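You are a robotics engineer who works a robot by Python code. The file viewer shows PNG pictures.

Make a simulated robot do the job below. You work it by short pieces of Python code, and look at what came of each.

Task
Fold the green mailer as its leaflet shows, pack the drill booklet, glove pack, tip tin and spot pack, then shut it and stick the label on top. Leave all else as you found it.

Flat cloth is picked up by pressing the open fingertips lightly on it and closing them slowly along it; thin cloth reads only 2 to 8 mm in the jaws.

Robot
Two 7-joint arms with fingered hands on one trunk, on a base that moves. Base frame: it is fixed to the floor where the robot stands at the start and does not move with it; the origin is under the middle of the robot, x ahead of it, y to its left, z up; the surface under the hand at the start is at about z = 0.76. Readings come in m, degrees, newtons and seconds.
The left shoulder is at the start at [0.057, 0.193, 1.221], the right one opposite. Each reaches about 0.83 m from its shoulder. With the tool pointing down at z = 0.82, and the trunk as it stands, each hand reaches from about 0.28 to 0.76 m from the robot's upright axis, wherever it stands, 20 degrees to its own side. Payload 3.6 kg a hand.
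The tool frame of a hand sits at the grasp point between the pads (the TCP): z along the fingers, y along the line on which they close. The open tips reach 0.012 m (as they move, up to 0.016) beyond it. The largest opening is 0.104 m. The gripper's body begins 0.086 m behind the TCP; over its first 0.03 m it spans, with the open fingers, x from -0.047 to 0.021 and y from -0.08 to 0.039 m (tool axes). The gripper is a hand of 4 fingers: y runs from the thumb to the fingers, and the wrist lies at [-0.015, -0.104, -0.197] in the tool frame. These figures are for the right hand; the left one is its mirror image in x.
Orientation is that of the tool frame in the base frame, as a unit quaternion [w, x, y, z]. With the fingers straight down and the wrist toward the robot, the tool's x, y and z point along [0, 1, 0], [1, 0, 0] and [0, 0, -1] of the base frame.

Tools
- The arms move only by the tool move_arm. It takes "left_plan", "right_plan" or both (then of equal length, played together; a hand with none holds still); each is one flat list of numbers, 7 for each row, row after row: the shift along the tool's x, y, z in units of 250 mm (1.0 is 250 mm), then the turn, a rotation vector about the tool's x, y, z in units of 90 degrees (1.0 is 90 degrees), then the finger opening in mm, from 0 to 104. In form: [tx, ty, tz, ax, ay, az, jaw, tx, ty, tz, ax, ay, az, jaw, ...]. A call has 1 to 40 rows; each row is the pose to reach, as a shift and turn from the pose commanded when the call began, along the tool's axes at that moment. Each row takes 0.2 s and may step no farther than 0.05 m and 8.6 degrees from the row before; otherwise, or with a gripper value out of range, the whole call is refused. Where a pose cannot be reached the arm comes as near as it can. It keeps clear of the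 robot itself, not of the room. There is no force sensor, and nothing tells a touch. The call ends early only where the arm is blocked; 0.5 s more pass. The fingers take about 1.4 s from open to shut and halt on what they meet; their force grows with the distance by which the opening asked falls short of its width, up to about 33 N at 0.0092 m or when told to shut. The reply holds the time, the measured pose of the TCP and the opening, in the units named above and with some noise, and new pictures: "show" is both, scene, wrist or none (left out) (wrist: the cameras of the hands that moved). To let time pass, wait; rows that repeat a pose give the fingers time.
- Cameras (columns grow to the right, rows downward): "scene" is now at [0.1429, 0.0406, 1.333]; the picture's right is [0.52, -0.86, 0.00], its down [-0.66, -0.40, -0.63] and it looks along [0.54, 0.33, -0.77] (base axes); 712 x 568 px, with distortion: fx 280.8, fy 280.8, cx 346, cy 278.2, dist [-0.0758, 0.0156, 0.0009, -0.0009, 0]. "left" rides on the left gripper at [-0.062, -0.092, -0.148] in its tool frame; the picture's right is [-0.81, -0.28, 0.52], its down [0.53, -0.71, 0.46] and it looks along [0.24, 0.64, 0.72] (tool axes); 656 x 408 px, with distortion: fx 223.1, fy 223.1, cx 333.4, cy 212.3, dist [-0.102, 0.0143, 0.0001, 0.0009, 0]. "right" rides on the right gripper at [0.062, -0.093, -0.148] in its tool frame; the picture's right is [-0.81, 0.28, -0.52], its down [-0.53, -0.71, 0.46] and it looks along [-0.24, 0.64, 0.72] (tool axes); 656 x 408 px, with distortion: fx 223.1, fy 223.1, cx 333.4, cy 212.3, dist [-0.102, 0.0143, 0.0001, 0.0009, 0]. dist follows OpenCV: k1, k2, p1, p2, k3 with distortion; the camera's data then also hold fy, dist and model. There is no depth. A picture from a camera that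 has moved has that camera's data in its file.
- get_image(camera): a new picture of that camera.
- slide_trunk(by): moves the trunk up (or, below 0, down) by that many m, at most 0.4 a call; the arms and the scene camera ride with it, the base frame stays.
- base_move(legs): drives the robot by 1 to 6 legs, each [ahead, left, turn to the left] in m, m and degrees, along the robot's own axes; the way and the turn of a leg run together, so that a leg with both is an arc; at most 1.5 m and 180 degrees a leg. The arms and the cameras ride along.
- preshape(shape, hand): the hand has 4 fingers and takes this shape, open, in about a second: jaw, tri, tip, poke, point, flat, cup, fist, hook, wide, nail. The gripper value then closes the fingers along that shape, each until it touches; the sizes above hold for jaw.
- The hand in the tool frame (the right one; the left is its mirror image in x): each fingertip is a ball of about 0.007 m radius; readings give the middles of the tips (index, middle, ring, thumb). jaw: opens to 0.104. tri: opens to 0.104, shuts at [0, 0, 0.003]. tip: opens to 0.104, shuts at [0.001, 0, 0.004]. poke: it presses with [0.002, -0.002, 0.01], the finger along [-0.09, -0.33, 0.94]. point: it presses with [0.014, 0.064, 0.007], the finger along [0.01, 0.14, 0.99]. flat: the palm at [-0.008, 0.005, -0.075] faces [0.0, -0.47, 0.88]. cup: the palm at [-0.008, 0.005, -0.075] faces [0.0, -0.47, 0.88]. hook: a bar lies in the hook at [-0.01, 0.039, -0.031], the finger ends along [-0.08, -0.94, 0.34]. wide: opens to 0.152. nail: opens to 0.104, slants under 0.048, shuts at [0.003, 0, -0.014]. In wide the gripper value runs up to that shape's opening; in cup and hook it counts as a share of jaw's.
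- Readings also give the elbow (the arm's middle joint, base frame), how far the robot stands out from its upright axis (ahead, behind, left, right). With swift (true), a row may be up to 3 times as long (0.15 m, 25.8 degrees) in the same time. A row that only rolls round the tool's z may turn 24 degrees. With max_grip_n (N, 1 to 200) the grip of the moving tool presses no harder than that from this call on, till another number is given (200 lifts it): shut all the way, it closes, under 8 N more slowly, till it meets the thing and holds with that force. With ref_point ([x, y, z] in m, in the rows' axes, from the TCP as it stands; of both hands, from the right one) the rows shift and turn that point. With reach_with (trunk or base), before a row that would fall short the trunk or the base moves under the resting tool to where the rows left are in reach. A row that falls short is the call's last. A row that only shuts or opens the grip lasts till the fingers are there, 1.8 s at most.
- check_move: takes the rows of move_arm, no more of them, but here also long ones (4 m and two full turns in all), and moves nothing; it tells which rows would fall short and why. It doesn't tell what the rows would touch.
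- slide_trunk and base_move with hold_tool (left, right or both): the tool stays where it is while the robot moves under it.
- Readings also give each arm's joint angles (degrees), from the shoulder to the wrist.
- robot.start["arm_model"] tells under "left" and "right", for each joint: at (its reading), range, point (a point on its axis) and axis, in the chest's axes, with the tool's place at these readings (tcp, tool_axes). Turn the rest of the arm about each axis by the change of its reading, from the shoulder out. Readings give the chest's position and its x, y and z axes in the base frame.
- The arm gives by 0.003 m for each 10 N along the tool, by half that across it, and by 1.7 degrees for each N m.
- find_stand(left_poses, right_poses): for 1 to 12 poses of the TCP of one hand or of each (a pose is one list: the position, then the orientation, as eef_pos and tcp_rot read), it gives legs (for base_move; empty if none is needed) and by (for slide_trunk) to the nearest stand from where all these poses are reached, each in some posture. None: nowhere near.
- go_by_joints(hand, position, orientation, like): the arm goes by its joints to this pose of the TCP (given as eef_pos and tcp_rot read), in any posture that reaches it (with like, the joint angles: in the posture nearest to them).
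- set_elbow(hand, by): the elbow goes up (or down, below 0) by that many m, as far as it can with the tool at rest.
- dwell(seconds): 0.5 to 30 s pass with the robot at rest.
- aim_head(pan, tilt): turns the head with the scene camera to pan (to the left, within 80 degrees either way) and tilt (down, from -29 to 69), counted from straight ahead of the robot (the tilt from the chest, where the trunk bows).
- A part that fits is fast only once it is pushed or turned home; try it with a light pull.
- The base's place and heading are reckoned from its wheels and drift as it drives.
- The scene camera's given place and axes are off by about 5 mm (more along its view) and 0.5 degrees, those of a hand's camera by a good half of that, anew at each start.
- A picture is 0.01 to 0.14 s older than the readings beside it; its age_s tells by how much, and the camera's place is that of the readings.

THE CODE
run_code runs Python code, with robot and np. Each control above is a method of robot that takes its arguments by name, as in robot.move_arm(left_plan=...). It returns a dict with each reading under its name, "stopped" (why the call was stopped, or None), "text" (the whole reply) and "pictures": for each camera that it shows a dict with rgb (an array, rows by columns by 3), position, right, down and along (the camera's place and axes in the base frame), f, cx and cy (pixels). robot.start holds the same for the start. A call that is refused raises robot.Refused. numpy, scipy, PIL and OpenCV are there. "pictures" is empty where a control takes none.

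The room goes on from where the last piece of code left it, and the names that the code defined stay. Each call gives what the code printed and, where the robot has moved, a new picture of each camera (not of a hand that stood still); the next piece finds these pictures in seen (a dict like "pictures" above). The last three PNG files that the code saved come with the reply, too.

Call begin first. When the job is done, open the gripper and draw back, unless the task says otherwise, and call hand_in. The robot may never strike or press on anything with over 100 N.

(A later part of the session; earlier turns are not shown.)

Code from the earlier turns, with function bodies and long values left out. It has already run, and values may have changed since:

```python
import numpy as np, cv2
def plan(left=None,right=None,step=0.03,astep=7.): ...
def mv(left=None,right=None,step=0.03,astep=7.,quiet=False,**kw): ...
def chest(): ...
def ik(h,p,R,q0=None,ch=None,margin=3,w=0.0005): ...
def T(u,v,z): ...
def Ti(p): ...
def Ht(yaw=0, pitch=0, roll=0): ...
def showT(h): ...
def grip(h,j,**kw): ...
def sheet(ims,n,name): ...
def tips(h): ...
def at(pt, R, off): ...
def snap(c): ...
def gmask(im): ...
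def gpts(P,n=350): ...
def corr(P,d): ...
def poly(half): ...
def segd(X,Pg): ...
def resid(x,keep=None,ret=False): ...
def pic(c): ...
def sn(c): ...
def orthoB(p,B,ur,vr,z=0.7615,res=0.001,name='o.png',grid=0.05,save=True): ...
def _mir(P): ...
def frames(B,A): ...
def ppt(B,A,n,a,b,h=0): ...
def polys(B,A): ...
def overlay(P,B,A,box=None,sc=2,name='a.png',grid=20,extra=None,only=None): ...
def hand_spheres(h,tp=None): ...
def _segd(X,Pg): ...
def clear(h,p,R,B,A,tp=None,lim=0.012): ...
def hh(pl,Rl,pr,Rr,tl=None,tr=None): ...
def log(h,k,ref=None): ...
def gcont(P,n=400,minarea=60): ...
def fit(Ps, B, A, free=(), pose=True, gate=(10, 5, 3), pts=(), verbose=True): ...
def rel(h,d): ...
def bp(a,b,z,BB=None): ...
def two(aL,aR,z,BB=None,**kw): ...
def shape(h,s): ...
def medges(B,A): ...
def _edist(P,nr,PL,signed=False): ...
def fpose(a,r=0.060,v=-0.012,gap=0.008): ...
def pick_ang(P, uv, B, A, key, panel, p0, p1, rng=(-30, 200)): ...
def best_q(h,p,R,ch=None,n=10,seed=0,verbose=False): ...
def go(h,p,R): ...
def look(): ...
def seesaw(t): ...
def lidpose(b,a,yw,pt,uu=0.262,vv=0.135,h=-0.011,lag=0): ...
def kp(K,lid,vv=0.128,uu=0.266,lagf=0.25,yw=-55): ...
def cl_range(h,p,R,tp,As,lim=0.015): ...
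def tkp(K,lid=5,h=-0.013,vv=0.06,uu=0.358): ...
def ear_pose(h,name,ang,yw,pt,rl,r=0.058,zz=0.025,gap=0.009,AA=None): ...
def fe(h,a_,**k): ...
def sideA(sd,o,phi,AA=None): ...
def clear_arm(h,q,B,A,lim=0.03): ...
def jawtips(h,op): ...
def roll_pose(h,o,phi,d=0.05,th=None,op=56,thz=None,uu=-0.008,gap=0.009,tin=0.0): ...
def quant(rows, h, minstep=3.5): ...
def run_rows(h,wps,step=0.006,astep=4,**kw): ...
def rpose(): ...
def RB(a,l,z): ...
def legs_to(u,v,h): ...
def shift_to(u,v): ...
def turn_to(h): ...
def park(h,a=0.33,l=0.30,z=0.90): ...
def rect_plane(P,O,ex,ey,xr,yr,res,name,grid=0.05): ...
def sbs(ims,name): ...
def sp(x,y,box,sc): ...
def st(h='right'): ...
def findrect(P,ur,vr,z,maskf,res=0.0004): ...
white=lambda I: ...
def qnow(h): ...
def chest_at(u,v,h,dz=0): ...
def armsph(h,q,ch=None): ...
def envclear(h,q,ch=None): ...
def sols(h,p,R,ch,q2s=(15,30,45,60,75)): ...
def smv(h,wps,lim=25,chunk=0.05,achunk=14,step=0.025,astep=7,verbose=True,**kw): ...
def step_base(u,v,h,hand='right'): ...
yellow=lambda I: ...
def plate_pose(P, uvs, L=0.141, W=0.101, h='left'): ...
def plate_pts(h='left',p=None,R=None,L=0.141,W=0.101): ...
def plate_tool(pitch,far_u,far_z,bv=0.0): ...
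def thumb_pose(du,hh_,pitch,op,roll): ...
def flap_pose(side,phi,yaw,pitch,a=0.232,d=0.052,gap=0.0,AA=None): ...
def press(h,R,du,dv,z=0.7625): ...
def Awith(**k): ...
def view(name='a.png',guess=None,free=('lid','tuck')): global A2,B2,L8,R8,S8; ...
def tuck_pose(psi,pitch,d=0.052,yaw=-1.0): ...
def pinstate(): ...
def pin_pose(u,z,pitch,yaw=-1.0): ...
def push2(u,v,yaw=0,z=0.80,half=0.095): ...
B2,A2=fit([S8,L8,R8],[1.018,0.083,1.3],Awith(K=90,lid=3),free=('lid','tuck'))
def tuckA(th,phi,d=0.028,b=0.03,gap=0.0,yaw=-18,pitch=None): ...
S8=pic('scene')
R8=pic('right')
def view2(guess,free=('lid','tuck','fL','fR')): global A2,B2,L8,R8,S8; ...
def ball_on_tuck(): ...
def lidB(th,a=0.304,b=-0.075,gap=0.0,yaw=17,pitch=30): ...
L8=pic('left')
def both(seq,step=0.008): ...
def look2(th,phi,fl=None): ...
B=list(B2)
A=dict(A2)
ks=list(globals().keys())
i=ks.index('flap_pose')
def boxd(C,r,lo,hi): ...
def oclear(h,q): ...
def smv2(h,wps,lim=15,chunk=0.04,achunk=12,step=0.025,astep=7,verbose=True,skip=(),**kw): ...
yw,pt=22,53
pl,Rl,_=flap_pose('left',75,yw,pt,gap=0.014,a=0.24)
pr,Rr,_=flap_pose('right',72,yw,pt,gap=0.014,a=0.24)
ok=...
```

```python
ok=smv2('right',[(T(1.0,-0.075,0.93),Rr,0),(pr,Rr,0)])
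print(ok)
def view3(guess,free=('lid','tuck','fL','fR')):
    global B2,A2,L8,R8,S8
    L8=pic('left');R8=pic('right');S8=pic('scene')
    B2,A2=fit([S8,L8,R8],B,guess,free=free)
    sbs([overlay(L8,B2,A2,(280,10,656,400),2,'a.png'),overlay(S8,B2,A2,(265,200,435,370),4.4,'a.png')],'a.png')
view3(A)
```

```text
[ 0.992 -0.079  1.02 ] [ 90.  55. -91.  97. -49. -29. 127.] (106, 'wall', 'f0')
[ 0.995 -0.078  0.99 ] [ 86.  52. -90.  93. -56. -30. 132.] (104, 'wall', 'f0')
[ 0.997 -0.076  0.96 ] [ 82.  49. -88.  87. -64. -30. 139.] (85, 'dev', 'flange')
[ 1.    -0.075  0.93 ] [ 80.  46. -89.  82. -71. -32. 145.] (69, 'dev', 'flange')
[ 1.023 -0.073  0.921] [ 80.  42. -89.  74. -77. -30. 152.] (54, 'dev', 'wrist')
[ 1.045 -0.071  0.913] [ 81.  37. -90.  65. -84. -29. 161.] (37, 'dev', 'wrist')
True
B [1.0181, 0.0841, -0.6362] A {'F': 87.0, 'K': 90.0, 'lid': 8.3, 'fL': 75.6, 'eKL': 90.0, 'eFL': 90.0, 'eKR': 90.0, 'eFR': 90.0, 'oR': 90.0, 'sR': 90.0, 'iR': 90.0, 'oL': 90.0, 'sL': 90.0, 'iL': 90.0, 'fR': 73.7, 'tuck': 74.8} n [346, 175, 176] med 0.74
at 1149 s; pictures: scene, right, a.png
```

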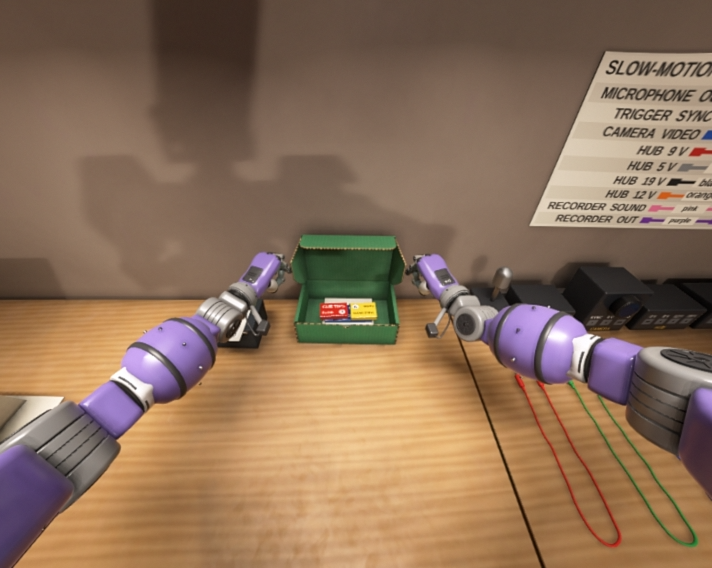

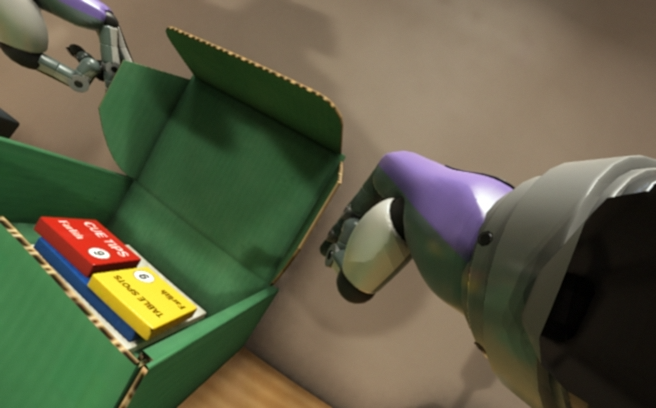

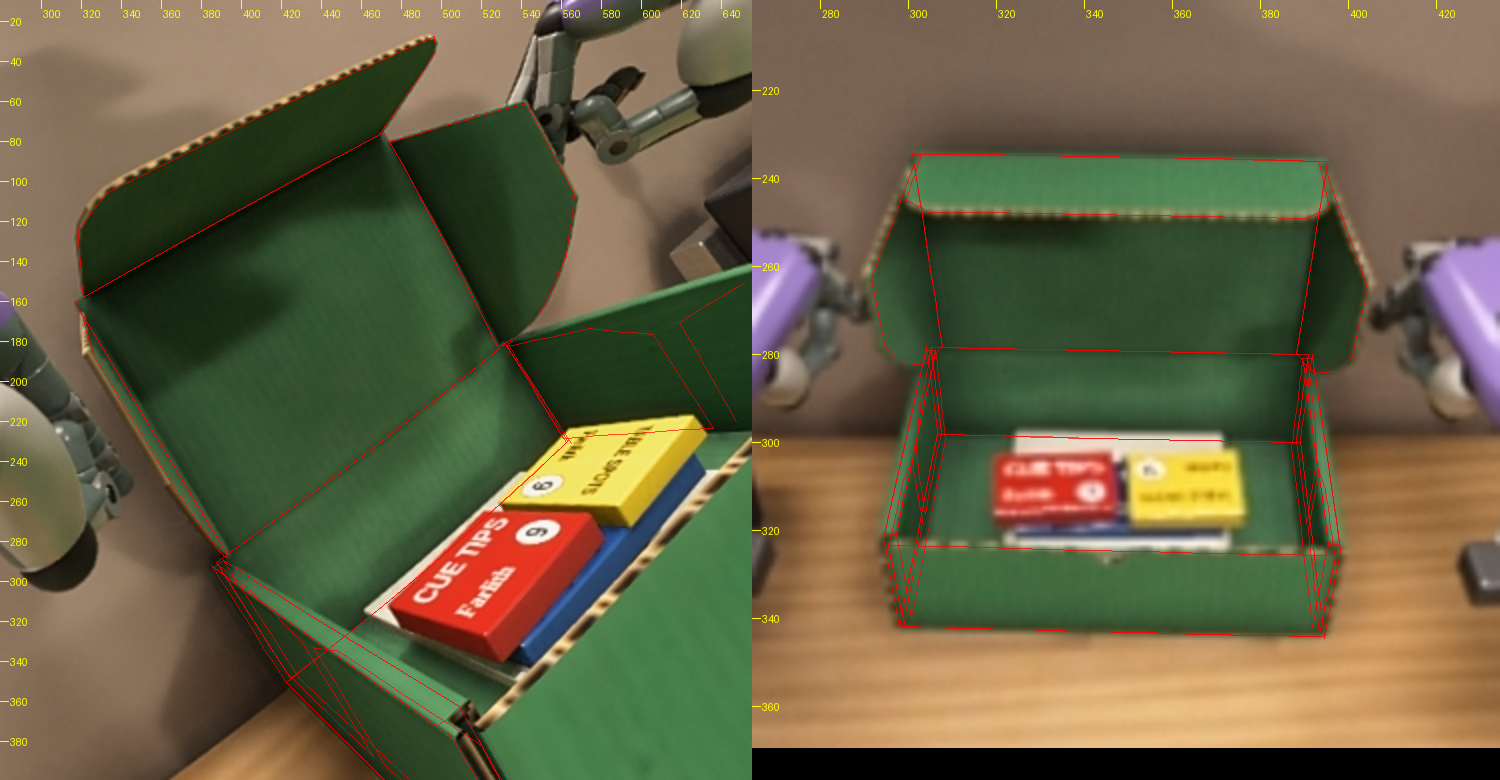

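```python
B=list(B2);A=dict(A2)
def flaps(seq,step=0.01):
    Lw=[];Rw=[]
    for phi,gap in seq:
        p,R,_=flap_pose('left',phi,yw,pt,gap=gap,a=0.24);Lw.append((p,R,0))
        p,R,_=flap_pose('right',phi,yw,pt,gap=gap,a=0.24);Rw.append((p,R,0))
    return mv(left=Lw,right=Rw,step=step)
r=flaps([(76,0),(86,0),(96,0),(106,0),(116,0),(116,0),(116,0)])
view3(Awith(fL=114,fR=114,lid=6))
import shutil;shutil.copy('a.png','b.png')
r=flaps([(106,0),(96,0),(86,0),(78,0.006)])
robot.dwell(seconds=1.0)
view3(Awith(fL=86,fR=86))
```

```text
left p [0.9109 0.5326 0.9125] err mm [0.5 0.6 1.3] 0.3deg open 0.0 J [58.4, 22.0, -40.3, 64.5, 26.4, 5.6, 11.3] t 1151.0
right p [0.9778 0.3372 0.9095] err mm [-1.1 -0.8 -1.7] 0.2deg open 0.0 J [79.3, 33.3, -87.5, 68.8, -70.9, -30.6, 143.7] t 1151.0
B [1.021, 0.086, -0.7048] A {'F': 87.0, 'K': 90.0, 'lid': 7.0, 'fL': 110.9, 'eKL': 90.0, 'eFL': 90.0, 'eKR': 90.0, 'eFR': 90.0, 'oR': 90.0, 'sR': 90.0, 'iR': 90.0, 'oL': 90.0, 'sL': 90.0, 'iL': 90.0, 'fR': 114.0, 'tuck': 74.4} n [326, 122, 88] med 0.63
left p [0.8999 0.5695 0.9123] err mm [ 0.5 -1.2  0.7] 0.2deg open 0.0 J [61.4, 27.8, -46.1, 62.3, 28.3, 10.0, 16.9] t 1152.4
right p [0.992  0.2999 0.9105] err mm [-2.7 -1.1 -1.1] 0.2deg open 0.0 J [79.3, 37.2, -87.4, 67.9, -78.9, -29.2, 153.0] t 1152.4
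B [1.0182, 0.0839, -0.9419] A {'F': 87.0, 'K': 90.0, 'lid': 5.9, 'fL': 73.9, 'eKL': 90.0, 'eFL': 90.0, 'eKR': 90.0, 'eFR': 90.0, 'oR': 90.0, 'sR': 90.0, 'iR': 90.0, 'oL': 90.0, 'sL': 90.0, 'iL': 90.0, 'fR': 78.0, 'tuck': 74.3} n [336, 176, 129] med 0.71
at 1153 s; pictures: scene, right, left, b.png, a.png
```

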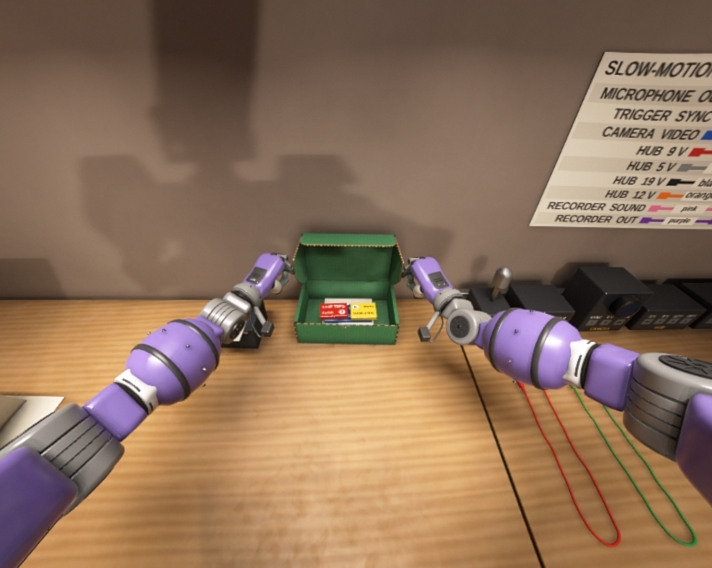

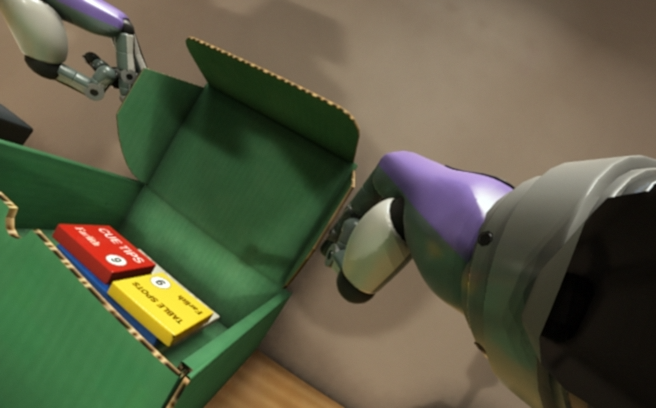

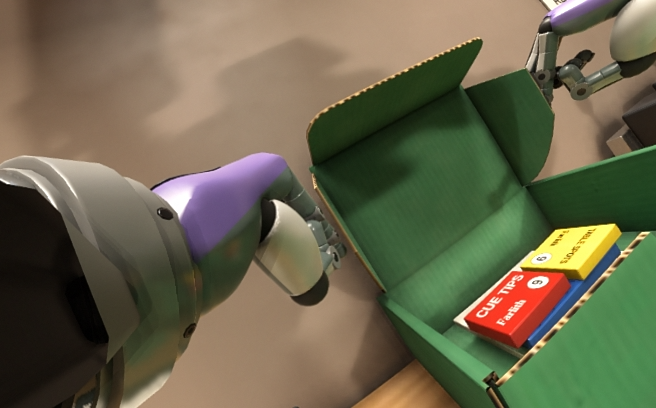

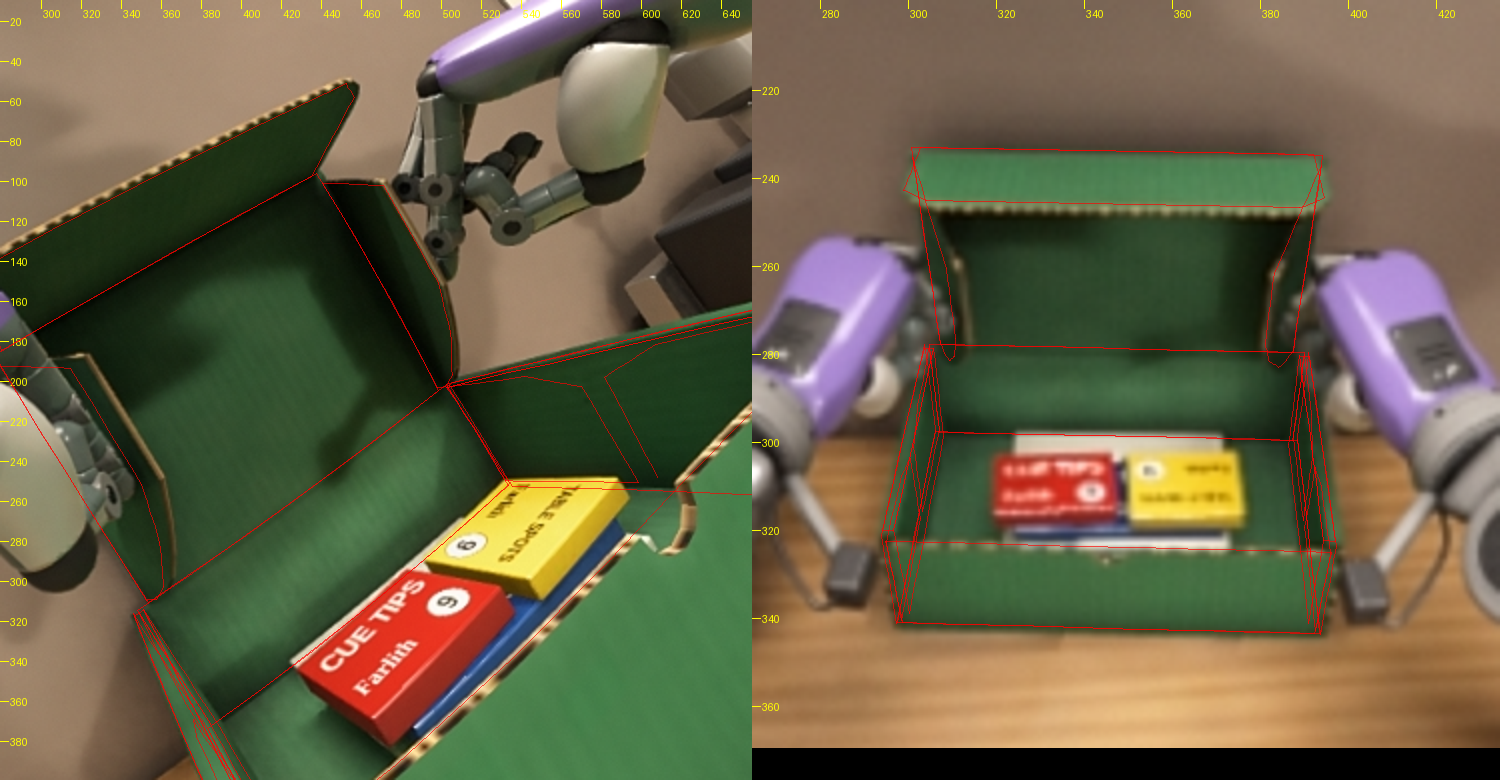

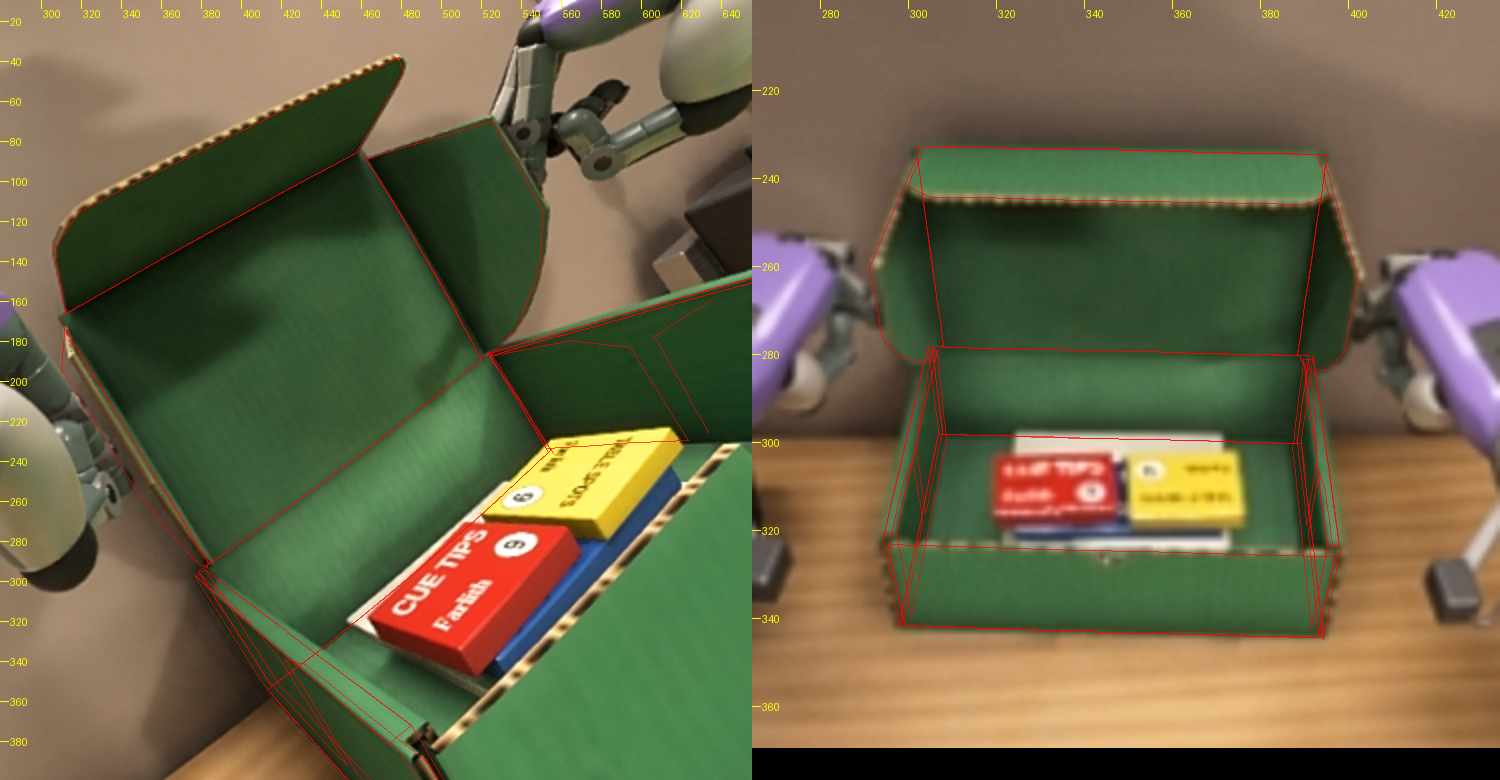

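```python
A['lid']=5.0
for side in ['left','right']:
    for phi in (125,135):
        p,R,AA=flap_pose(side,phi,yw,pt,a=0.24);q,e,a=ik(side,p,R);print(side,phi,round(e,4),clear(side,p,R,B,AA),clear_arm(side,q,B,AA,0.02))
r=flaps([(84,0),(96,0),(106,0),(116,0),(125,0),(134,0),(134,0),(134,0)])
robot.dwell(seconds=1.5)
view3(Awith(fL=132,fR=132,lid=3))
shutil.copy('a.png','b.png')
r=flaps([(125,0),(116,0),(106,0),(96,0),(86,0),(78,0.006)])
robot.dwell(seconds=1.0)
view3(Awith(fL=88,fR=88))
```

```text
left 125 0.0 {'f0-fL': 1} {}
left 135 0.0 {'f0-fL': 1} {}
right 125 0.0 {'f0-fR': 0} {}
right 135 0.0 {'f0-fR': -1} {}
left p [0.9248 0.5206 0.9148] err mm [-1.2 -1.2 -0.4] 0.3deg open 0.0 J [60.3, 19.3, -40.4, 61.7, 25.5, 5.3, 11.1] t 1155.8
right p [0.9826 0.3549 0.9143] err mm [-2.  -0.9 -0.9] 0.2deg open 0.0 J [80.0, 30.4, -86.7, 65.9, -70.2, -29.4, 142.7] t 1155.8
B [1.0297, 0.0837, 1.306] A {'F': 87.0, 'K': 90.0, 'lid': 1.7, 'fL': 132.0, 'eKL': 90.0, 'eFL': 90.0, 'eKR': 90.0, 'eFR': 90.0, 'oR': 90.0, 'sR': 90.0, 'iR': 90.0, 'oL': 90.0, 'sL': 90.0, 'iL': 90.0, 'fR': 132.0, 'tuck': 74.5} n [287, 163, 38] med 0.7
left p [0.9032 0.5718 0.9157] err mm [-0.2 -0.3  0.9] 0.2deg open 0.0 J [62.4, 27.7, -46.6, 61.7, 28.1, 9.8, 17.6] t 1159.0
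right p [0.9972 0.3    0.9131] err mm [-1.5 -2.4 -1.7] 0.4deg open 0.0 J [80.2, 37.0, -88.0, 67.0, -79.2, -28.8, 154.1] t 1159.0
B [1.0259, 0.0805, 1.7847] A {'F': 87.0, 'K': 90.0, 'lid': 4.1, 'fL': 91.7, 'eKL': 90.0, 'eFL': 90.0, 'eKR': 90.0, 'eFR': 90.0, 'oR': 90.0, 'sR': 90.0, 'iR': 90.0, 'oL': 90.0, 'sL': 90.0, 'iL': 90.0, 'fR': 89.8, 'tuck': 75.2} n [341, 168, 144] med 0.51
at 1160 s; pictures: scene, right, left, b.png, a.png
```

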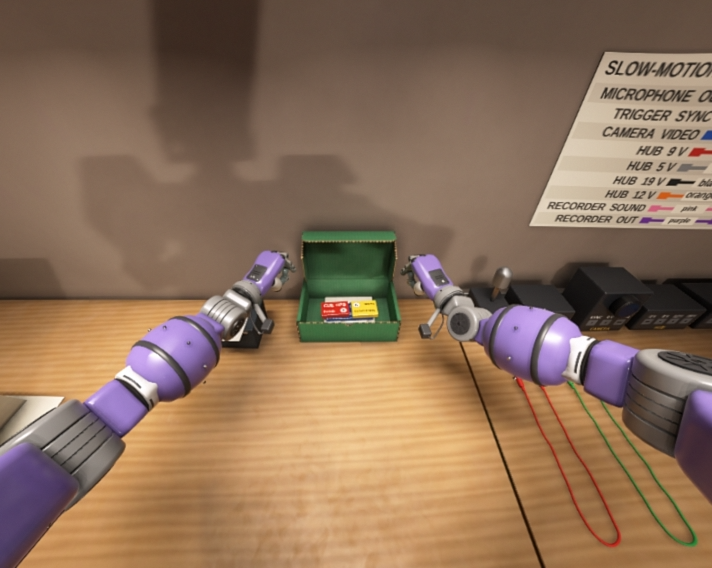

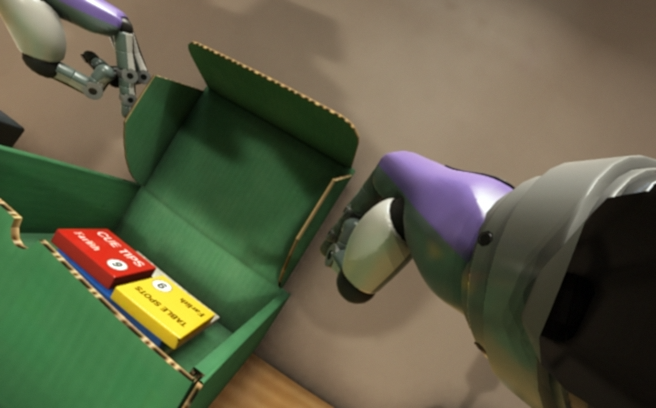

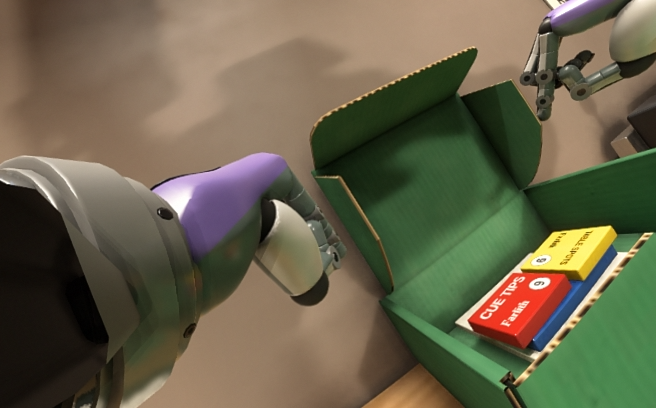

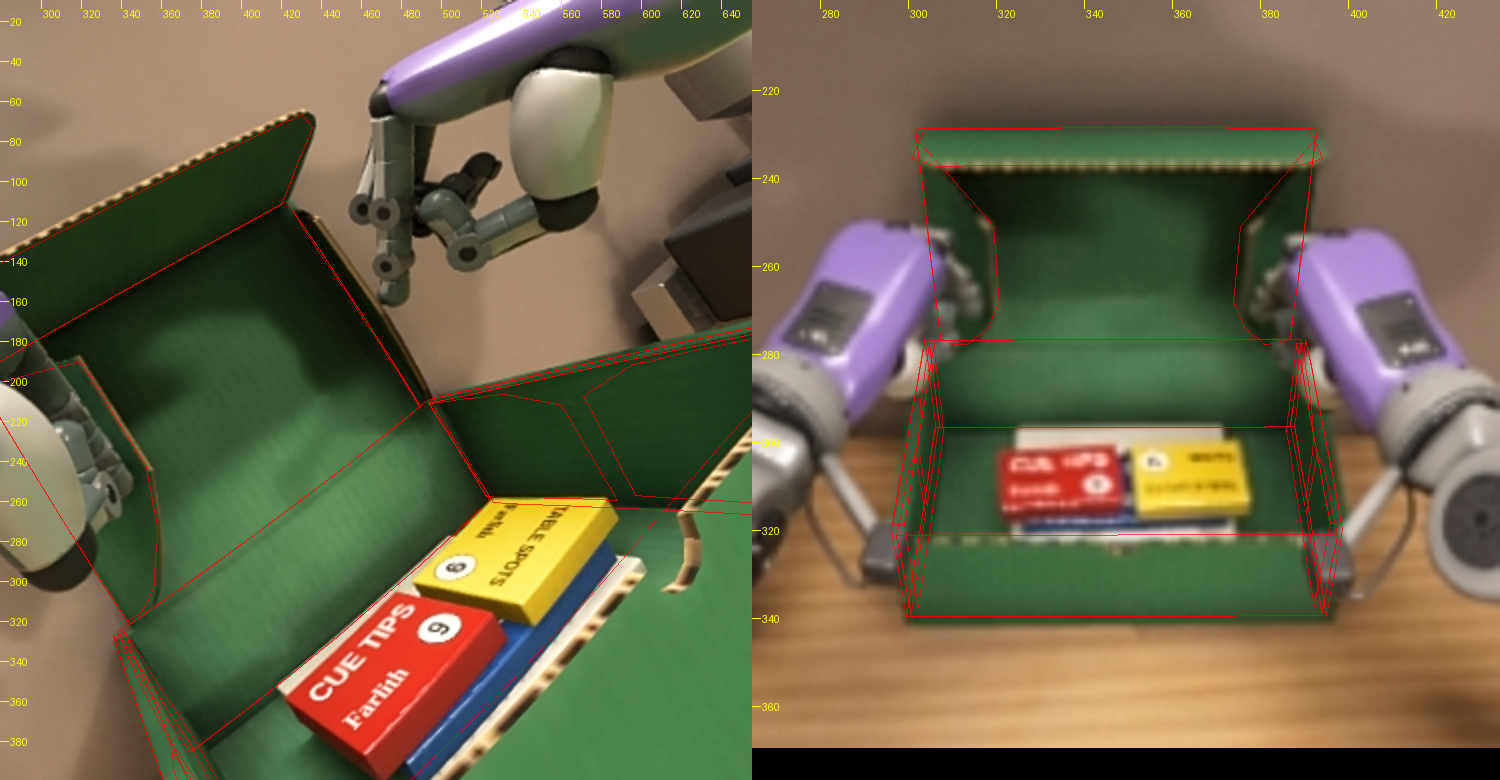

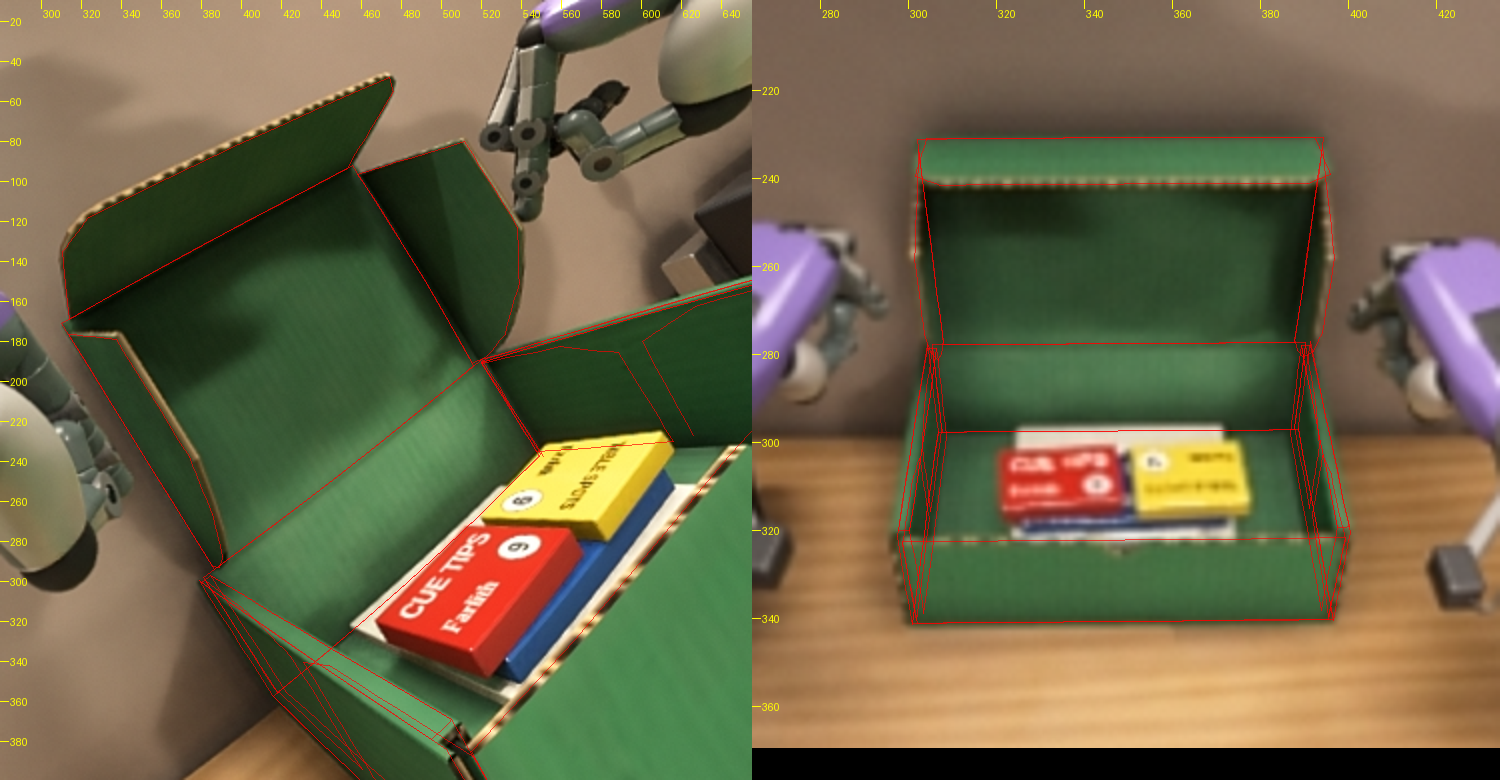

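```python
B=list(B2);A=dict(A2)
pr0,Rr0,_=lidB(16,gap=0.004)
ok=smv2('right',[(T(1.0,-0.075,0.94),Rr,0),(T(0.99,-0.08,1.05),Rr,0),(T(1.03,0.0,1.07),Ht(17,33),0)],verbose=False,chunk=0.05)
print(ok,np.round(qnow('right')))
pl0,Rl0,_=tuckA(4,75,d=0.048,b=0.032,gap=0.012)
if ok: ok=smv2('left',[(T(1.0,0.25,0.94),Rl,0),(T(0.99,0.25,1.04),Rl,0),(T(1.01,0.15,1.07),Ht(-20,45),0),(pl0+np.array([0,0,0.02]),Rl0,0),(pl0,Rl0,0)],verbose=False,chunk=0.05)
print(ok,np.round(qnow('left')))
view2(A);ball_on_tuck()
```

```text
True [ 122.   36. -113.   91.   17.  -34.   92.]
True [ 68.  12. -33.  80.  13. -39.  19.]
B [1.0251, 0.0806, 1.2082] A {'F': 87.0, 'K': 90.0, 'lid': 3.7, 'fL': 94.2, 'eKL': 90.0, 'eFL': 90.0, 'eKR': 90.0, 'eFR': 90.0, 'oR': 90.0, 'sR': 90.0, 'iR': 90.0, 'oL': 90.0, 'sL': 90.0, 'iL': 90.0, 'fR': 93.0, 'tuck': 73.5} n [266, 211, 169] med 0.62
ball on tuck d=0.0499 b=0.0303 h=-0.0177 err [-0.4 -1.7 -0.9] [-0.0024, 0.0006, 0.0028]
at 1175 s; pictures: scene, right, left, a.png
```

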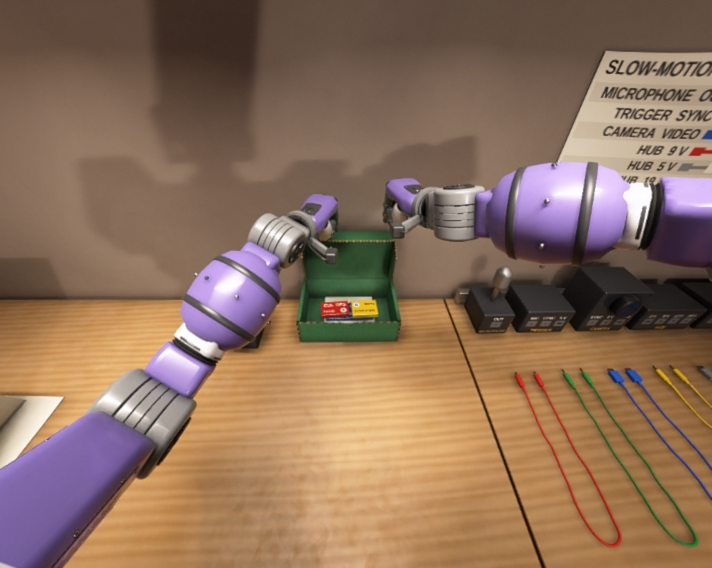

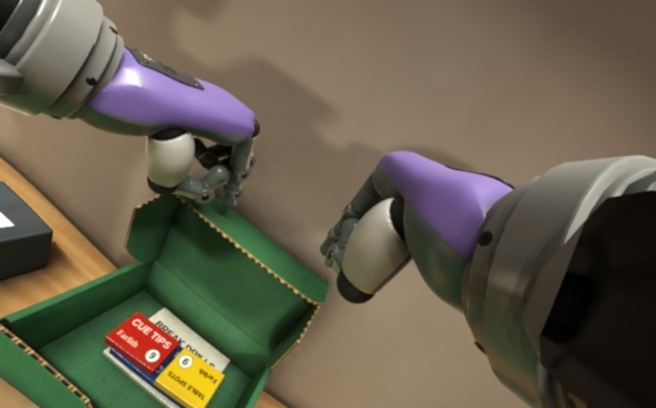

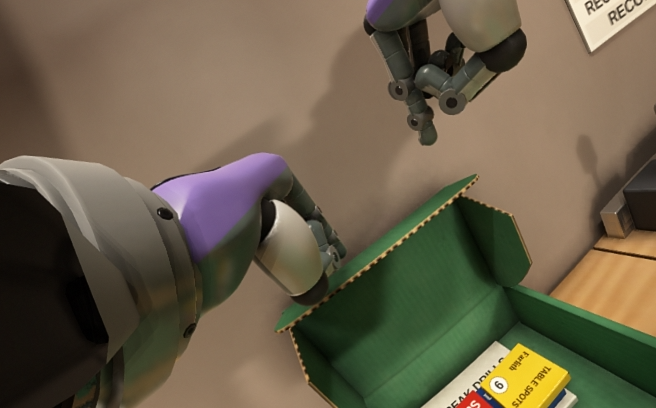

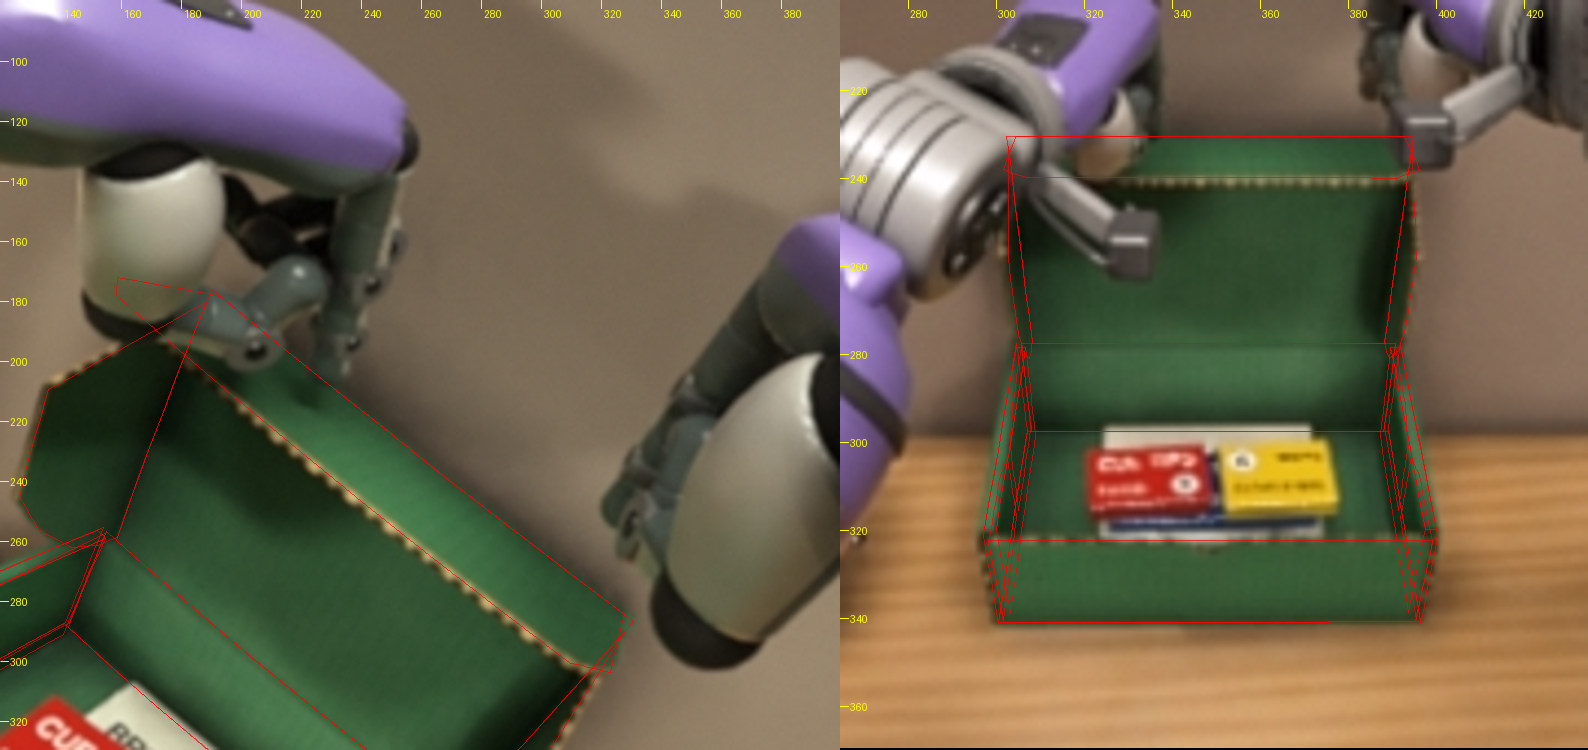

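```python
B=[1.0255,0.0805,1.5]
w=[tuckA(th,phi,d=d,b=0.032)[:2]+(0,) for th,phi,d in [(4,75,0.046),(8,81,0.046),(12,87,0.046),(17,93,0.048),(19,94,0.048)]]
r=mv(left=w,step=0.008,astep=3)
view2(Awith(lid=17,tuck=94));ball_on_tuck()
```

```text
left p [0.9044 0.4529 0.9829] err mm [ 0.6 -0.2  1. ] 0.1deg open 0.0 J [51.9, 11.4, -28.5, 89.0, 0.4, -26.5, 22.2] t 1177.6
B [1.0243, 0.0807, 0.6759] A {'F': 87.0, 'K': 90.0, 'lid': 18.1, 'fL': 92.3, 'eKL': 90.0, 'eFL': 90.0, 'eKR': 90.0, 'eFR': 90.0, 'oR': 90.0, 'sR': 90.0, 'iR': 90.0, 'oL': 90.0, 'sL': 90.0, 'iL': 90.0, 'fR': 92.7, 'tuck': 88.0} n [225, 153, 194] med 0.59
ball on tuck d=0.0501 b=0.0311 h=-0.0035 err [ 0.5 -0.4  1. ] [-0.0022, 0.001, 0.0027]
at 1178 s; pictures: scene, left, a.png
```

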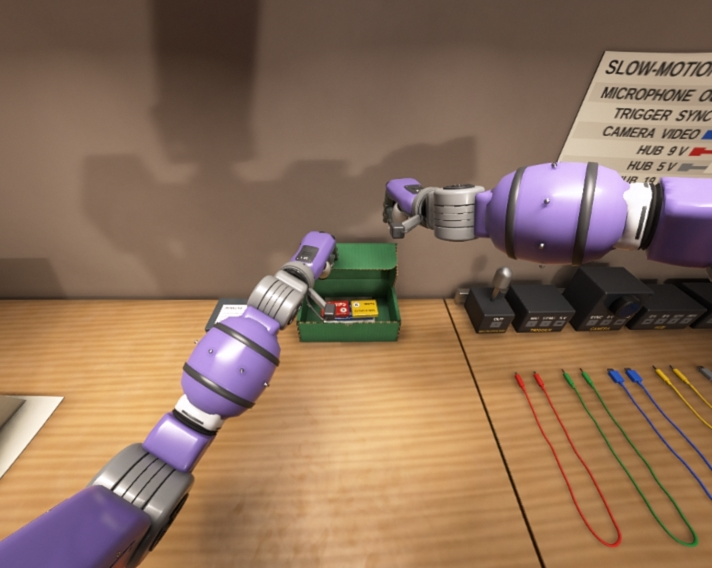

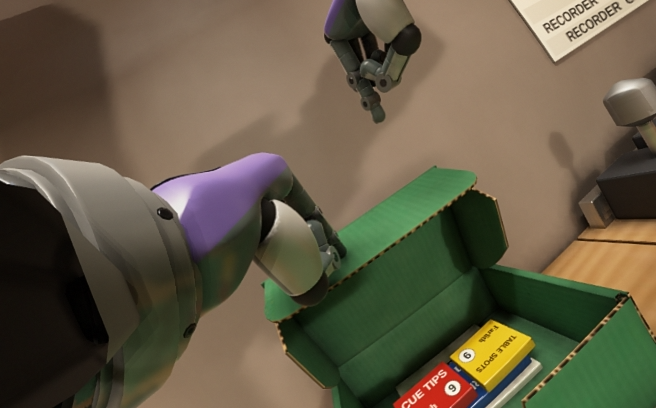

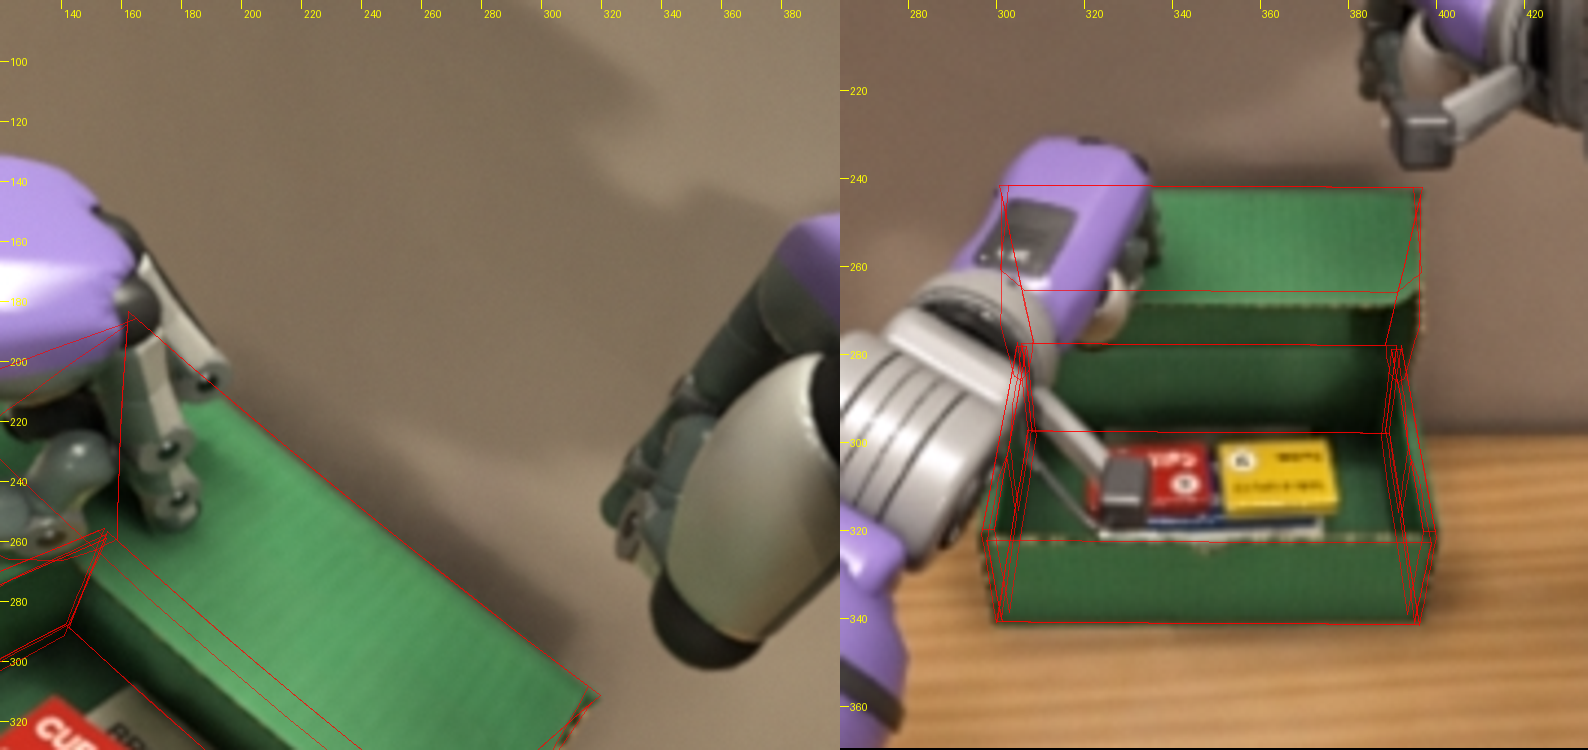

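```python
p,R,AA=lidB(18.0,gap=0.003)
r=mv(right=[(p+np.array([0,0,0.05]),R,0),(p+np.array([0,0,0.02]),R,0),(p,R,0)],step=0.015)
r=both([(20,94,0.047),(24,94,0.046),(28,94,0.045),(33,94,0.045)])
look2(32,95,91)
```

```text
right p [1.0049 0.371  0.9824] err mm [-2.6 -2.1  1.4] 0.5deg open 0.0 J [110.6, 26.4, -112.6, 69.1, 12.7, -23.6, 94.6] t 1179.8
left p [0.8769 0.4409 0.9581] err mm [-0.  -1.5  3.1] 0.4deg open 0.0 J [41.5, 8.5, -24.1, 90.7, -6.9, -14.5, 21.9] t 1181.7
right p [0.9698 0.3569 0.9664] err mm [-2.9 -2.4  0.4] 0.5deg open 0.0 J [107.4, 32.2, -109.0, 80.8, 6.4, -30.9, 95.9] t 1181.7
B [1.0232, 0.0817, 0.3776] A {'F': 87.0, 'K': 90.0, 'lid': 30.8, 'fL': 91.5, 'eKL': 90.0, 'eFL': 90.0, 'eKR': 90.0, 'eFR': 90.0, 'oR': 90.0, 'sR': 90.0, 'iR': 90.0, 'oL': 90.0, 'sL': 90.0, 'iL': 90.0, 'fR': 94.3, 'tuck': 89.2} n [186, 169, 158] med 0.8
ball on tuck d=0.0476 b=0.0273 h=-0.0055 err [-0.5 -1.5  3.1] [-0.0027, 0.0031, 0.0035]
op 0.0 err [-0.5 -1.5  3.1] tipz [0.9586 0.9835 0.9852 0.9793] y [ 0.0031 -0.0039 -0.0065 -0.003 ] z [ 0.0035 -0.0489 -0.0554 -0.0404]
op 0.0 err [-3.5 -1.3  0.4] tipz [0.9637 1.005  1.011  1.0006] y [ 0.0026 -0.0036 -0.0068 -0.0024] z [ 0.0047 -0.0469 -0.0558 -0.0411]
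at 1182 s; pictures: scene, right, left, a.png, b.png, c.png
```

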